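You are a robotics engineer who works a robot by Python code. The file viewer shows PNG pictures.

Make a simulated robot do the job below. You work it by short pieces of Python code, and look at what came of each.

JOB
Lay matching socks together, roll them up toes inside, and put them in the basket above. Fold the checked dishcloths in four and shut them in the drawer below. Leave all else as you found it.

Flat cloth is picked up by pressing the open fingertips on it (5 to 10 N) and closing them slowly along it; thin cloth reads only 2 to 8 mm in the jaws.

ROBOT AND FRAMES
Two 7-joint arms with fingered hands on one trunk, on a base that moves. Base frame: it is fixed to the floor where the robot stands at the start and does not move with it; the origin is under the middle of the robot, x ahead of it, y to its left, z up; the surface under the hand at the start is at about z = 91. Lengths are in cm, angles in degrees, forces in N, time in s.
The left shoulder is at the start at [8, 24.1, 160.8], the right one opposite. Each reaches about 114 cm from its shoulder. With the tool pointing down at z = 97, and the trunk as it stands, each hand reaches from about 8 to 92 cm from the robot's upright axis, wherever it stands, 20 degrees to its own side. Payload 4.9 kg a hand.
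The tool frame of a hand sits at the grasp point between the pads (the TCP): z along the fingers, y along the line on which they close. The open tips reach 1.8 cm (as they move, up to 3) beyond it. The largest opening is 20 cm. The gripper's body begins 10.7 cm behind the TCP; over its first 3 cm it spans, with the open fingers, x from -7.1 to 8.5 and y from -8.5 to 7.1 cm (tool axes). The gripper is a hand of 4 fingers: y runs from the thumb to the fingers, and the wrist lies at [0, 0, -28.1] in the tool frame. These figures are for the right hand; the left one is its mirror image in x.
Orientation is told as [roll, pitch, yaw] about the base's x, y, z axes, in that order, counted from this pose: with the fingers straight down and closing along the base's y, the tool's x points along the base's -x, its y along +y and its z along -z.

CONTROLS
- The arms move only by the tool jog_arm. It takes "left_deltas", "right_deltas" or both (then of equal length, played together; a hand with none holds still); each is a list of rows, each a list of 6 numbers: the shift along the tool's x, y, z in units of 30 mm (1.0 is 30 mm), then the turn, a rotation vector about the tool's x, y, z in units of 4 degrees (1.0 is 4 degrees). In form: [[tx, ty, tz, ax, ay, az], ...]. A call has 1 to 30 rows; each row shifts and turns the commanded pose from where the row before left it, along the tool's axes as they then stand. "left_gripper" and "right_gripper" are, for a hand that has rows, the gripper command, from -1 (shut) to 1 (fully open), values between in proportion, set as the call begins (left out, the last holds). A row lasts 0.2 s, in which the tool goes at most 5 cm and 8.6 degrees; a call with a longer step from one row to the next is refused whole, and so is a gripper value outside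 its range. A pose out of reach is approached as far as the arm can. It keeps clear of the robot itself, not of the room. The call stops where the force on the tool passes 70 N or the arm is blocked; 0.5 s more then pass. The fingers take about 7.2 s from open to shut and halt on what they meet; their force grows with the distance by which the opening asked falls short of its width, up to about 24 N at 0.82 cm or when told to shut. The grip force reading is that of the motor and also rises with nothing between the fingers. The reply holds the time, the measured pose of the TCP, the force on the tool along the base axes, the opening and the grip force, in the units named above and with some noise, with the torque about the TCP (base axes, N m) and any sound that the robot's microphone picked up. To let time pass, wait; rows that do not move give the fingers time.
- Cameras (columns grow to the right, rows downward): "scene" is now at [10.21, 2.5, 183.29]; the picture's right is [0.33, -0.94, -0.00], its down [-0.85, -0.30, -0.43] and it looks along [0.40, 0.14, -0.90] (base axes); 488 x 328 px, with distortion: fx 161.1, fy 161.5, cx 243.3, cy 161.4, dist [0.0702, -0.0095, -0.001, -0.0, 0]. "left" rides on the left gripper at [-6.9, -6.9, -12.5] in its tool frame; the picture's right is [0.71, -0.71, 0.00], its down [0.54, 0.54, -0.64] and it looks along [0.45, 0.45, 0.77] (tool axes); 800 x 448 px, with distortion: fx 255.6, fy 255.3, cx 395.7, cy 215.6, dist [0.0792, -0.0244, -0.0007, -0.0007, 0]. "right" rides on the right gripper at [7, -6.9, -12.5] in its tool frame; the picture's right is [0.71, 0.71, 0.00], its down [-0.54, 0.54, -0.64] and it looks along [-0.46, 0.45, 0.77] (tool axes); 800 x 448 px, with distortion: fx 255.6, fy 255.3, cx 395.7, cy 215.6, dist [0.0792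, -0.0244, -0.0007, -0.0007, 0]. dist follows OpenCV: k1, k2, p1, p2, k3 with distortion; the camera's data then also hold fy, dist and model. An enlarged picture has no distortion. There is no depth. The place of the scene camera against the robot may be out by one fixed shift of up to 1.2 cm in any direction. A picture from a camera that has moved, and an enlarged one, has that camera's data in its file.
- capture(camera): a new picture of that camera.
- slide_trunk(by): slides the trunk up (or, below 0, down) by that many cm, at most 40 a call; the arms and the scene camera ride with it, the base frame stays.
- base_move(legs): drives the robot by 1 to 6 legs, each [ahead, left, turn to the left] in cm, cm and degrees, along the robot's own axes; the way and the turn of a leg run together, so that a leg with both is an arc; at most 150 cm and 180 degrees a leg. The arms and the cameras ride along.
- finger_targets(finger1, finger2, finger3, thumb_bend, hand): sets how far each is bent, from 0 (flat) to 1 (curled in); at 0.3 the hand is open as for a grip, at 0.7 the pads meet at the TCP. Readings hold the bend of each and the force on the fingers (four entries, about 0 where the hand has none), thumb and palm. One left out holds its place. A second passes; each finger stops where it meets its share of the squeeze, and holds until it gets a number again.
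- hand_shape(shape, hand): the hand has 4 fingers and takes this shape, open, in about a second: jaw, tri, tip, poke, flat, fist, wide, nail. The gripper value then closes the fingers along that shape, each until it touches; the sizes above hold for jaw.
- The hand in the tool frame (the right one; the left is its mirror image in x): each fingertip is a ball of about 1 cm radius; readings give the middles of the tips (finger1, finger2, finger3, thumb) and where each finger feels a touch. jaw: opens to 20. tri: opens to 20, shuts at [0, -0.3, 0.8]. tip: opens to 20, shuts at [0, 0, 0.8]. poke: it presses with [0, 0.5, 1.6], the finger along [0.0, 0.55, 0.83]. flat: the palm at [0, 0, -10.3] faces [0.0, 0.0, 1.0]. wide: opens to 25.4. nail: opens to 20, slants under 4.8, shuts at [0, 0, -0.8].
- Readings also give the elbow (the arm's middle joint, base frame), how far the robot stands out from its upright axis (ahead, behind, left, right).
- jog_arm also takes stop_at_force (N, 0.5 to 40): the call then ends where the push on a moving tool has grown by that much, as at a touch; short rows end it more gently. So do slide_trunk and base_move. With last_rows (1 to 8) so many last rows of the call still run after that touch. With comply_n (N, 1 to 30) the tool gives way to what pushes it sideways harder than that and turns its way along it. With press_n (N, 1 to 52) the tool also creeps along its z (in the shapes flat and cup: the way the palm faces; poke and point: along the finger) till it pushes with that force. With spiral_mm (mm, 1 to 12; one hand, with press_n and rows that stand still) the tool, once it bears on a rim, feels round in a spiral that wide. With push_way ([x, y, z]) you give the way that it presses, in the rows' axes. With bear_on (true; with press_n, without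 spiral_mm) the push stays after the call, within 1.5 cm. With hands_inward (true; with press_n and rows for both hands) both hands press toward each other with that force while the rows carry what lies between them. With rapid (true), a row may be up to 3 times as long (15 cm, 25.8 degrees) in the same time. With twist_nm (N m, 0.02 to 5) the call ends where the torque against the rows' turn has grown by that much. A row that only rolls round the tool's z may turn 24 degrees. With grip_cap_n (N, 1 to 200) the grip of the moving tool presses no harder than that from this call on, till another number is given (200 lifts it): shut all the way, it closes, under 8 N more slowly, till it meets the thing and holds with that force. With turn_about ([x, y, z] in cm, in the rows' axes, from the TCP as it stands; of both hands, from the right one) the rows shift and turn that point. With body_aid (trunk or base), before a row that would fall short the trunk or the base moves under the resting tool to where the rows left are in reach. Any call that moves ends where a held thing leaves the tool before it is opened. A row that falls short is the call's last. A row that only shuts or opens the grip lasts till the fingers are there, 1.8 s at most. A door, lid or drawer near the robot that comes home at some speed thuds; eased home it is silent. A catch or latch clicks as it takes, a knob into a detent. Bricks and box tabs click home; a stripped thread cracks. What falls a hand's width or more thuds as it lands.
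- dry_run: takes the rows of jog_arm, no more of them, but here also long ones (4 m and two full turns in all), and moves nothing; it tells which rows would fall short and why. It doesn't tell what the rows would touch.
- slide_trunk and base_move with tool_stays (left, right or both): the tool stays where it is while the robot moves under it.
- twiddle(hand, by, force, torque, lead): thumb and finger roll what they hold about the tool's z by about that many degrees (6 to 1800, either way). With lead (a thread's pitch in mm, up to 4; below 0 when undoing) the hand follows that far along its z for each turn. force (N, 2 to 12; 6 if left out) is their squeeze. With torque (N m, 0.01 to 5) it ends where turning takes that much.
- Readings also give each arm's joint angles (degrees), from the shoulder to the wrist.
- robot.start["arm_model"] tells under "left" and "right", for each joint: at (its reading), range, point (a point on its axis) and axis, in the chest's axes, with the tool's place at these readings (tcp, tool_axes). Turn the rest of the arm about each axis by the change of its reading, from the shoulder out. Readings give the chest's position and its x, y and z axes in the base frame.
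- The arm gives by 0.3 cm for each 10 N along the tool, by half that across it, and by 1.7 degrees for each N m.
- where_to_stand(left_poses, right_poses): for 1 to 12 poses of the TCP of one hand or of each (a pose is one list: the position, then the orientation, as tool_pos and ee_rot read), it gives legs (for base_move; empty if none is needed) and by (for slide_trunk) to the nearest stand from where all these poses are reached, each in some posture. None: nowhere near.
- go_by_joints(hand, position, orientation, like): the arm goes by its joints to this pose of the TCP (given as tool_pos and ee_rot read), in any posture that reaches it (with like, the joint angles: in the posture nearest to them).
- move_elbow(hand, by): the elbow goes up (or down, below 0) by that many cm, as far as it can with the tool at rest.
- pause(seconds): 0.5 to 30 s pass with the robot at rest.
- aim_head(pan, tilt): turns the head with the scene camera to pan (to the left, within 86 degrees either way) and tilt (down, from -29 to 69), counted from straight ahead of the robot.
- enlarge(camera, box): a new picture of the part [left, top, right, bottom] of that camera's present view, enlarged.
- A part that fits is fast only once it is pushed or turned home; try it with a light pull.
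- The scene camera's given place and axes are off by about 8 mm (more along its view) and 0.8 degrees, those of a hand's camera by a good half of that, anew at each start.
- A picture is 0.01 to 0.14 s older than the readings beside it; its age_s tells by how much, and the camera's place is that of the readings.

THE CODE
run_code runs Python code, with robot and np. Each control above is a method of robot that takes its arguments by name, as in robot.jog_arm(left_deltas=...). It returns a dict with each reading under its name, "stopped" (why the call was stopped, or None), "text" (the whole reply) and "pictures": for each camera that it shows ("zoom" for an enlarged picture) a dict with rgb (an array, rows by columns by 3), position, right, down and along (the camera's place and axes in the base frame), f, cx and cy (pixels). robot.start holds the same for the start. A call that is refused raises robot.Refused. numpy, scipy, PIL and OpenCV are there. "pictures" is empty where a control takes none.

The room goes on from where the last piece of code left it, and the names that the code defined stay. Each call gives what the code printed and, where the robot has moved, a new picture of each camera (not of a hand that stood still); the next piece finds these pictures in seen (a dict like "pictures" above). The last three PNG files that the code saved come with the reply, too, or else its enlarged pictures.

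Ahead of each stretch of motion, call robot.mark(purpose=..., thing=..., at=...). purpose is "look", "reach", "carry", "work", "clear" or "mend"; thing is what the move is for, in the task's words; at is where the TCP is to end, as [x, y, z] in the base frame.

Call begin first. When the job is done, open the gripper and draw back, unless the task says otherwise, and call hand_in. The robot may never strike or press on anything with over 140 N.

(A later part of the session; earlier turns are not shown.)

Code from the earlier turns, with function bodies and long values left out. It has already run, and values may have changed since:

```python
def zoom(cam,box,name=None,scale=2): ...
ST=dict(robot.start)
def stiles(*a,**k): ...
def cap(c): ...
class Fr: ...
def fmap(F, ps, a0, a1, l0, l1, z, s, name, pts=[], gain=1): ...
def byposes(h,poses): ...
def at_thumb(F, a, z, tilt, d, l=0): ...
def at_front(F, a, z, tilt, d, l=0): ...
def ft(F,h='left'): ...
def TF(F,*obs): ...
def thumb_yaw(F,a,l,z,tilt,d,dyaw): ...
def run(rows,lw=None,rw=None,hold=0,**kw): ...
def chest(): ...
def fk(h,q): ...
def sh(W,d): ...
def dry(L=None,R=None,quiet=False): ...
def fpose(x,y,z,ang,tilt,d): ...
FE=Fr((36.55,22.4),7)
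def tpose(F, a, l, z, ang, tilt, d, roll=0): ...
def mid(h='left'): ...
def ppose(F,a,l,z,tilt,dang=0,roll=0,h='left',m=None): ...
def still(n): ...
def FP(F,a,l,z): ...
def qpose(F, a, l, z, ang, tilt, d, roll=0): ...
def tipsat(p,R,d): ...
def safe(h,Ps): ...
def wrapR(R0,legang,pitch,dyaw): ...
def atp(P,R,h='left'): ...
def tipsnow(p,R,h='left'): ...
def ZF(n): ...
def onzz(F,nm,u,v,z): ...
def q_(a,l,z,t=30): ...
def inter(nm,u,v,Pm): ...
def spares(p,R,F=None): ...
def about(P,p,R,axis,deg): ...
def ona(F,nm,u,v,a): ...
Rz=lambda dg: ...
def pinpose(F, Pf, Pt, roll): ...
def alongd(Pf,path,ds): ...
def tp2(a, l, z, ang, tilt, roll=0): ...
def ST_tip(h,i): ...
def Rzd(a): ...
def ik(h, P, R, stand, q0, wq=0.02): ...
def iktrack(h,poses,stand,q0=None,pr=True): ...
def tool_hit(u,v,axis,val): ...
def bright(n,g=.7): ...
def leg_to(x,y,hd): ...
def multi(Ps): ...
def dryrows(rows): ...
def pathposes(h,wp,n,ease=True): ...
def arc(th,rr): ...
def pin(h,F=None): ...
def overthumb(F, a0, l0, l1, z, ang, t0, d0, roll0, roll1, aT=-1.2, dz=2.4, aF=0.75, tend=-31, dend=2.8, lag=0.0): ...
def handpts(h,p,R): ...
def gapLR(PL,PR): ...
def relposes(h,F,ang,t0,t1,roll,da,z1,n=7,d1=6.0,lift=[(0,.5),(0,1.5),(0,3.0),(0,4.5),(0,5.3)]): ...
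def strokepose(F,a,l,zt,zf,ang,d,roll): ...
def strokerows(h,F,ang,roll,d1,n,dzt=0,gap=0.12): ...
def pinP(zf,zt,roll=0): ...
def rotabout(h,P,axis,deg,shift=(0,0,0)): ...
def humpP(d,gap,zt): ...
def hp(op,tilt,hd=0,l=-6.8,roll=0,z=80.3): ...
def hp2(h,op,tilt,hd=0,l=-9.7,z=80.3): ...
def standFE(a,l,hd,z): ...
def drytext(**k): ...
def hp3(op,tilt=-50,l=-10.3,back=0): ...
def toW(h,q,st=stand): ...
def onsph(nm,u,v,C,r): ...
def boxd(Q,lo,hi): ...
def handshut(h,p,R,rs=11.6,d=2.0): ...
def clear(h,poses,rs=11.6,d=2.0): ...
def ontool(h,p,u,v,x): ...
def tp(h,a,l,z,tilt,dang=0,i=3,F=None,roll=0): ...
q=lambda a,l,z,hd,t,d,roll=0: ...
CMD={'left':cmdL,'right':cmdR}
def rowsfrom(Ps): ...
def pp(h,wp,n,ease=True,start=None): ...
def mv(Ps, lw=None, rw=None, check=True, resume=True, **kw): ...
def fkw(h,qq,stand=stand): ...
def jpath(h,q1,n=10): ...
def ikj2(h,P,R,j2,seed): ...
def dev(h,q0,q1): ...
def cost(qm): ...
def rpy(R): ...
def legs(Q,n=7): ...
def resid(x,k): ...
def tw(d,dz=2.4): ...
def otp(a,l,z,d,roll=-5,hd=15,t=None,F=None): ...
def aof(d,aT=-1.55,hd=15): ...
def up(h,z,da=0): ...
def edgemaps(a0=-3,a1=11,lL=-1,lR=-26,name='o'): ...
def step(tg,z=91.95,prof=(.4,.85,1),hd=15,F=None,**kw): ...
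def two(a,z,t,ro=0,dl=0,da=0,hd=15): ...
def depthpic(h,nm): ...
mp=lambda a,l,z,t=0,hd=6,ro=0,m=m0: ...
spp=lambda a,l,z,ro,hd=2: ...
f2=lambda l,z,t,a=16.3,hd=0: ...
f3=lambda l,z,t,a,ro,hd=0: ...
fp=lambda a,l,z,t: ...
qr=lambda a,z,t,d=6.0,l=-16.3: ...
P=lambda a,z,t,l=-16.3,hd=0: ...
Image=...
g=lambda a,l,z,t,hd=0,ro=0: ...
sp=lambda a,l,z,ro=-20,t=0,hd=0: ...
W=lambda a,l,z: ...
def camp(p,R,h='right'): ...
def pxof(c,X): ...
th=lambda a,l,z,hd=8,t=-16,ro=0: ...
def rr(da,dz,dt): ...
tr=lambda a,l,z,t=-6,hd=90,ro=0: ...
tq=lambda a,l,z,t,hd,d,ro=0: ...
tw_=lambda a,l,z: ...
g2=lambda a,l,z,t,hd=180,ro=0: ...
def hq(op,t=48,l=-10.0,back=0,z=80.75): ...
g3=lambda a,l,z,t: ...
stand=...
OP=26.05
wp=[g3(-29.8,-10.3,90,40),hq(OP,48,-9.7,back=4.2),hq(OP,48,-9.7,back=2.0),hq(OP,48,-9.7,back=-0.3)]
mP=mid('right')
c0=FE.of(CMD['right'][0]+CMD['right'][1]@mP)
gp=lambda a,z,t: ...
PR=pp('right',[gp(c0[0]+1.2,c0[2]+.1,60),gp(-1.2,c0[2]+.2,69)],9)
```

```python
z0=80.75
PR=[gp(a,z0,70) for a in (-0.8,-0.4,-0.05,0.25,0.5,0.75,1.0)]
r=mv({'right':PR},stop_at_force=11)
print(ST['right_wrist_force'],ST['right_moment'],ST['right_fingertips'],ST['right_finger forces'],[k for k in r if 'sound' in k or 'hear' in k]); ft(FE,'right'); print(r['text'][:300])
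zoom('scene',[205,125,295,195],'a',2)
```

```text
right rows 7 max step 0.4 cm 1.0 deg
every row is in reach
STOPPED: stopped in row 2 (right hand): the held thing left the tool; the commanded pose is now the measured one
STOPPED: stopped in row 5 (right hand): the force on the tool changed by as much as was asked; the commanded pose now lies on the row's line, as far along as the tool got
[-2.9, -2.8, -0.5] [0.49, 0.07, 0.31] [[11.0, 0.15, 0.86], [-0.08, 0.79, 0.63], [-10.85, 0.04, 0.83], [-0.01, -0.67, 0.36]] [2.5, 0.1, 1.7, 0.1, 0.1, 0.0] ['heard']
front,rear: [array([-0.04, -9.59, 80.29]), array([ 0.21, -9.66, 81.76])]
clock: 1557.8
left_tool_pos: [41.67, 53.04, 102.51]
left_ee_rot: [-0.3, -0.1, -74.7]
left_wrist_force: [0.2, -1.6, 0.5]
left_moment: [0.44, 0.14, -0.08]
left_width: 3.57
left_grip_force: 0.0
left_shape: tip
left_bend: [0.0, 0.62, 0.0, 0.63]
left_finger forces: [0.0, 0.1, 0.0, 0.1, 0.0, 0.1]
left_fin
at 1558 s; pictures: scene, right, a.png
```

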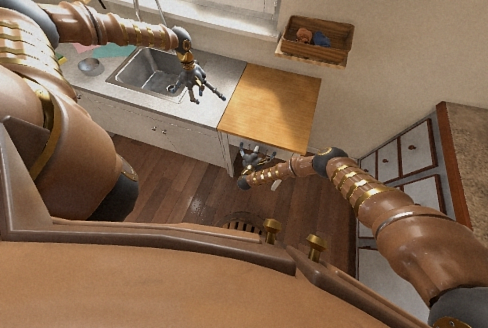

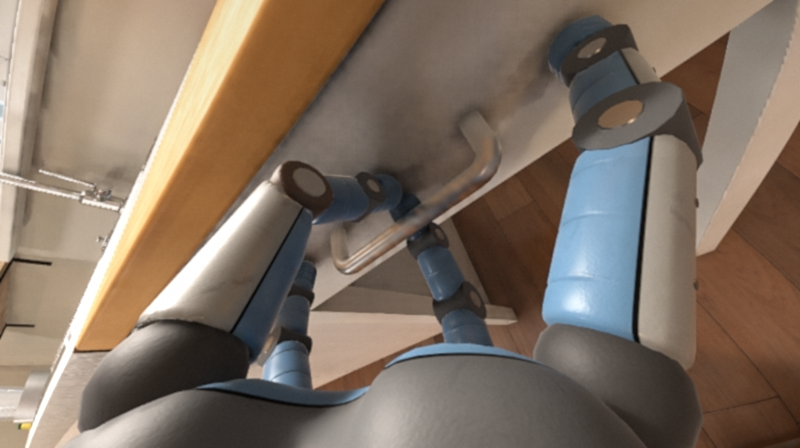

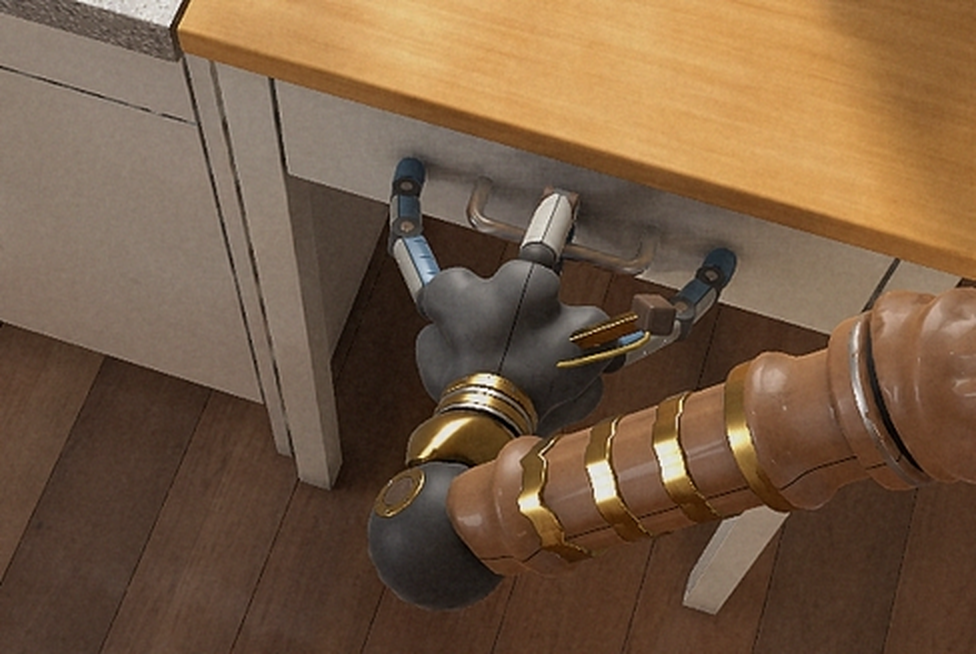

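```python
print(r.get('heard'))
robot.mark(purpose='clear',thing='drawer',at=[float(x) for x in g3(-14,-16,97,35)[0]])
p,R=CMD['right']
PR=[(p-FE.u*b+[0,0,dz],R) for b,dz in [(.1,0),(.2,0),(.3,0),(.42,0),(.55,0),(.68,0),(.8,0)]]
r=mv({'right':PR},rw=3.2)
print(ST['right_wrist_force'],ST['right_fingertips'],ST['right_finger forces'],r.get('heard')); ft(FE,'right')
zoom('right',[290,120,530,320],'a',1)
```

```text
thud
right rows 7 max step 0.1 cm 0.0 deg
every row is in reach
[-3.4, -3.1, -4.3] [[14.63, 0.01, -1.31], [-0.12, 2.62, 0.86], [-14.39, -0.04, -1.12], [0.07, -2.57, 0.91]] [0.0, 0.1, 0.0, 0.0, 8.6, 0.0] None
front,rear: [array([-1.54, -9.48, 78.37]), array([ 0.28, -9.67, 83.23])]
at 1561 s; pictures: scene, right, a.png
```

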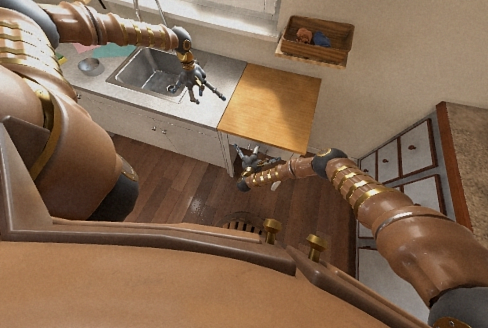

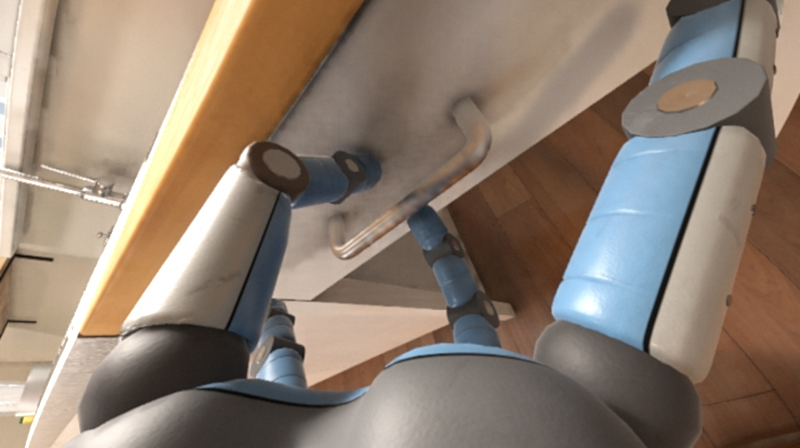

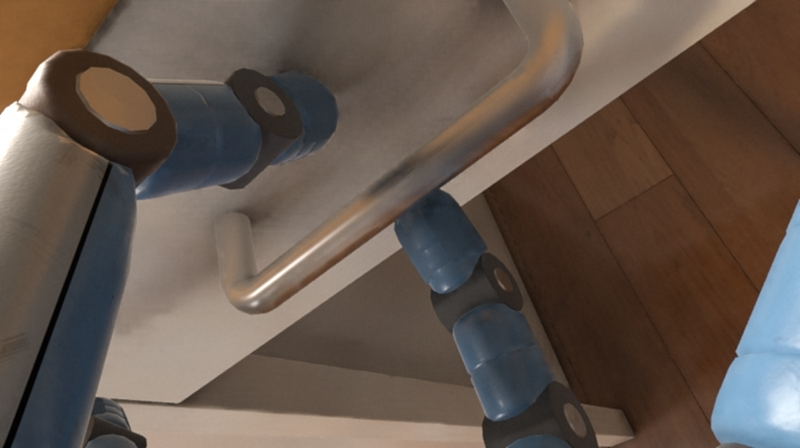

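```python
p,R=CMD['right']
PR=pp('right',[(p-FE.u*4.5+[0,0,.3],R),g3(-11,-14,85,58),g3(-16,-24,97,30)],16)
iktrack('right',PR[::3]+[PR[-1]],stand)
r=mv({'right':PR},rw=5)
print(ST['right_wrist_force'],ST['right_joint angles'],r.get('heard') if r else None); ft(FE,'right')
zoom('scene',[195,110,315,215],'a',2); zoom('scene',[268,8,360,72],'b',2)
```

```text
[   6.   40. -122.   75.  -28.  -86.  -57.] 0.01 [ 16. -23. 115.]
[  17.   31. -120.   81.  -40.  -85.  -67.] 0.01 [ 10. -28. 111.]
[  33.   33. -131.  100.  -33.  -89.  -76.] 0.01 [ 11. -34. 112.]
[  42.   39. -133.  116.  -19.  -93.  -83.] 0.01 [ 12. -40. 115.]
[  47.   45. -130.  129.   -2.  -97.  -88.] 0.01 [ 14. -44. 118.]
[  46.   52. -126.  133.   10.  -98.  -86.] 0.01 [ 17. -46. 121.]
[  42.   56. -126.  133.   12.  -97.  -81.] 0.01 [ 20. -45. 124.]
right rows 16 max step 2.6 cm 3.9 deg
every row is in reach
[1.2, 0.2, -1.3] [27.2, 73.9, -131.5, 134.2, 21.6, -90.0, -57.9] None
front,rear: [array([-18.73, -24.02,  95.35]), array([-12.61, -24.01,  98.87])]
at 1564 s; pictures: scene, right, a.png, b.png
```

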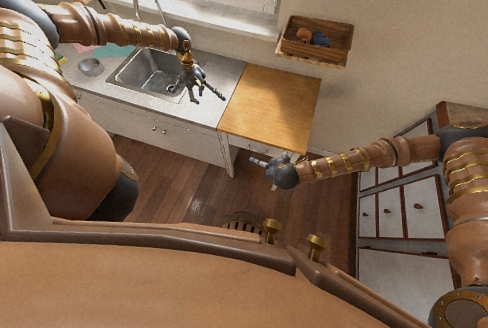

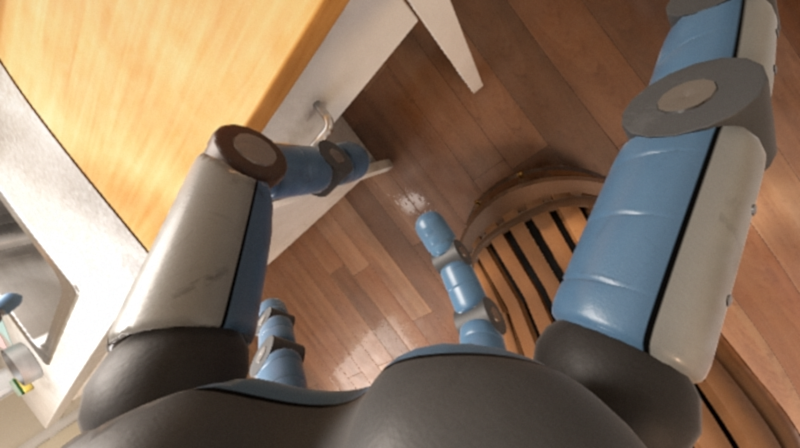

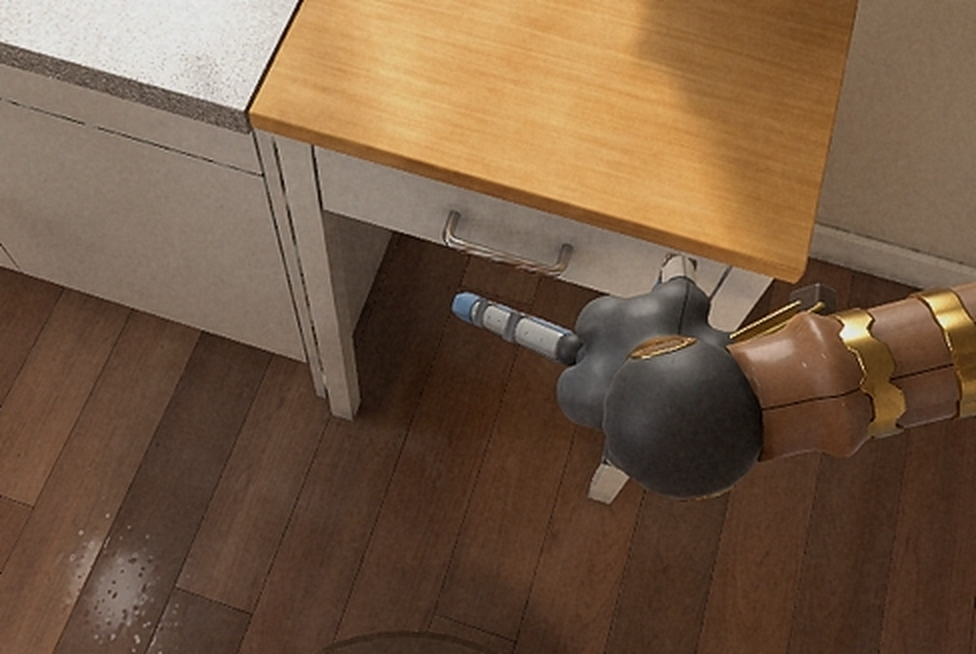

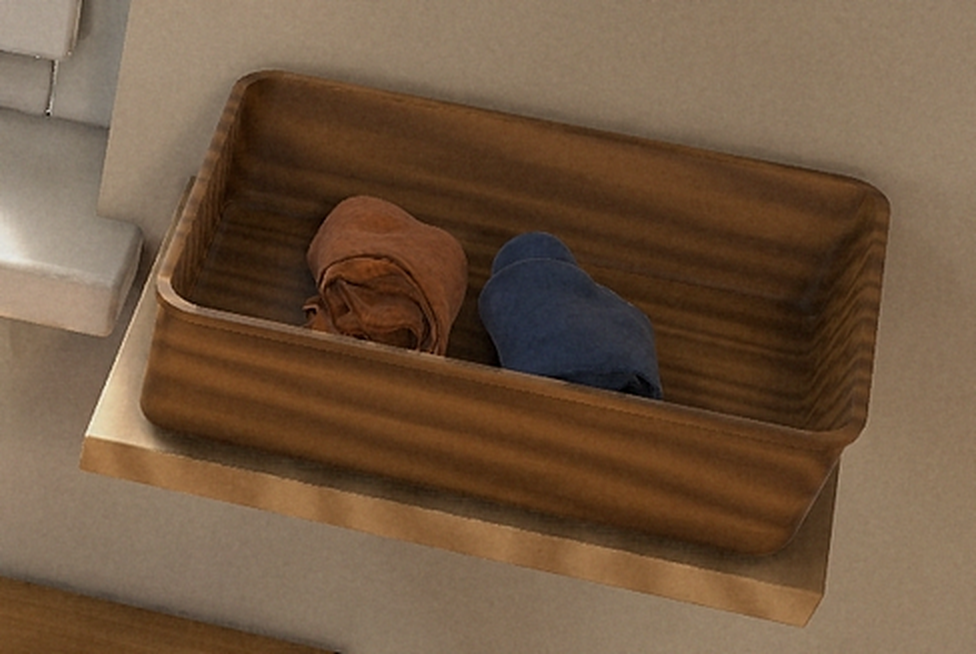

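```python
C=np.array([FE.O+a*FE.u+l*FE.v for a in(-8,8) for l in (-22,4)])
p=zoom('scene',[235,135,285,170],'t',1)
fmap(FE,stiles(C[:,0].min()-6,C[:,0].max(),C[:,1].min()-3,C[:,1].max()),-8,6,-20,2,80.75,32,'o',[],1.3)
zoom('scene',[20,10,200,130],'a',2)
Image.fromarray(cap('left')['rgb']).save('b.png')
```

```text
at 1564 s; pictures: o.png, a.png, b.png
```

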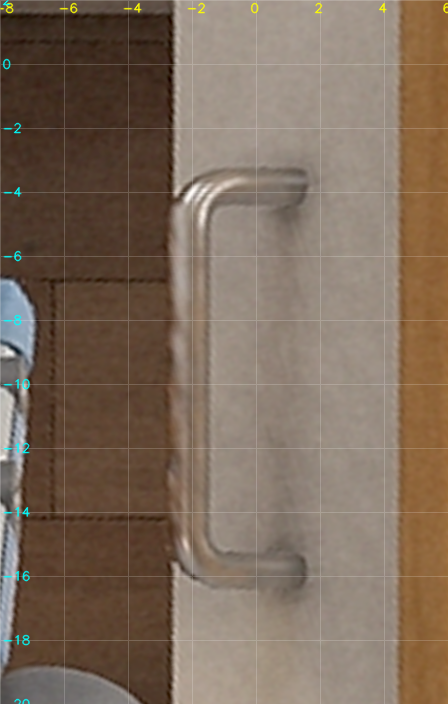

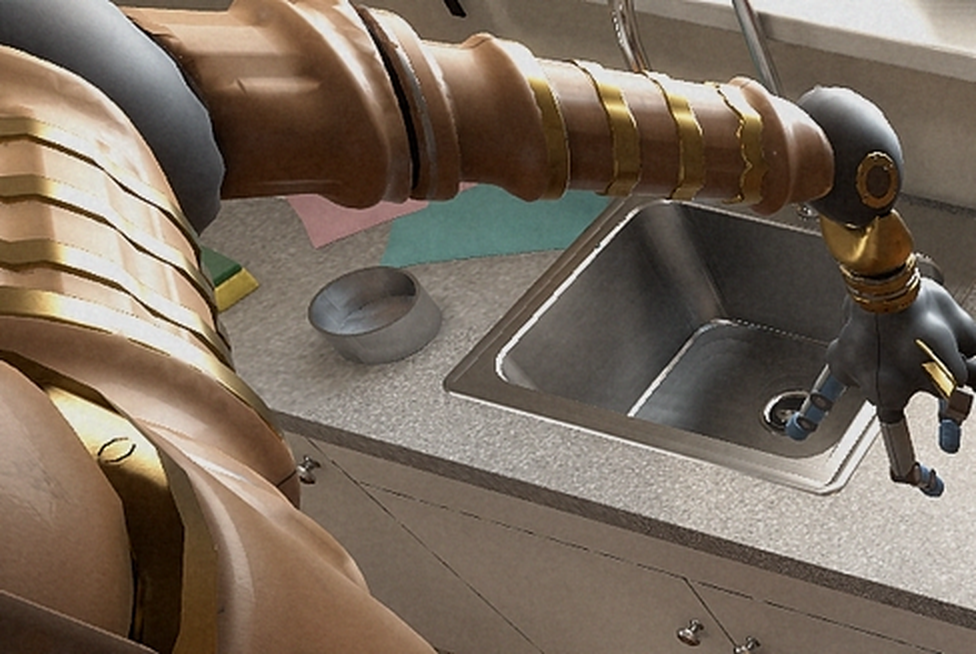

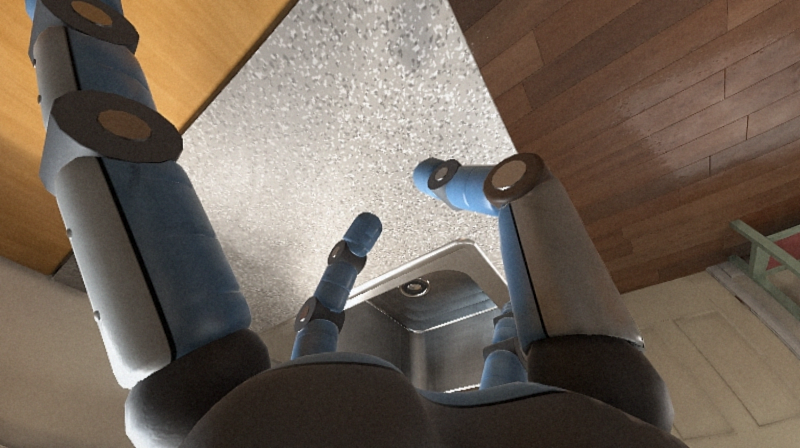

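Request:
hand_in()

```text
Handed in.
```

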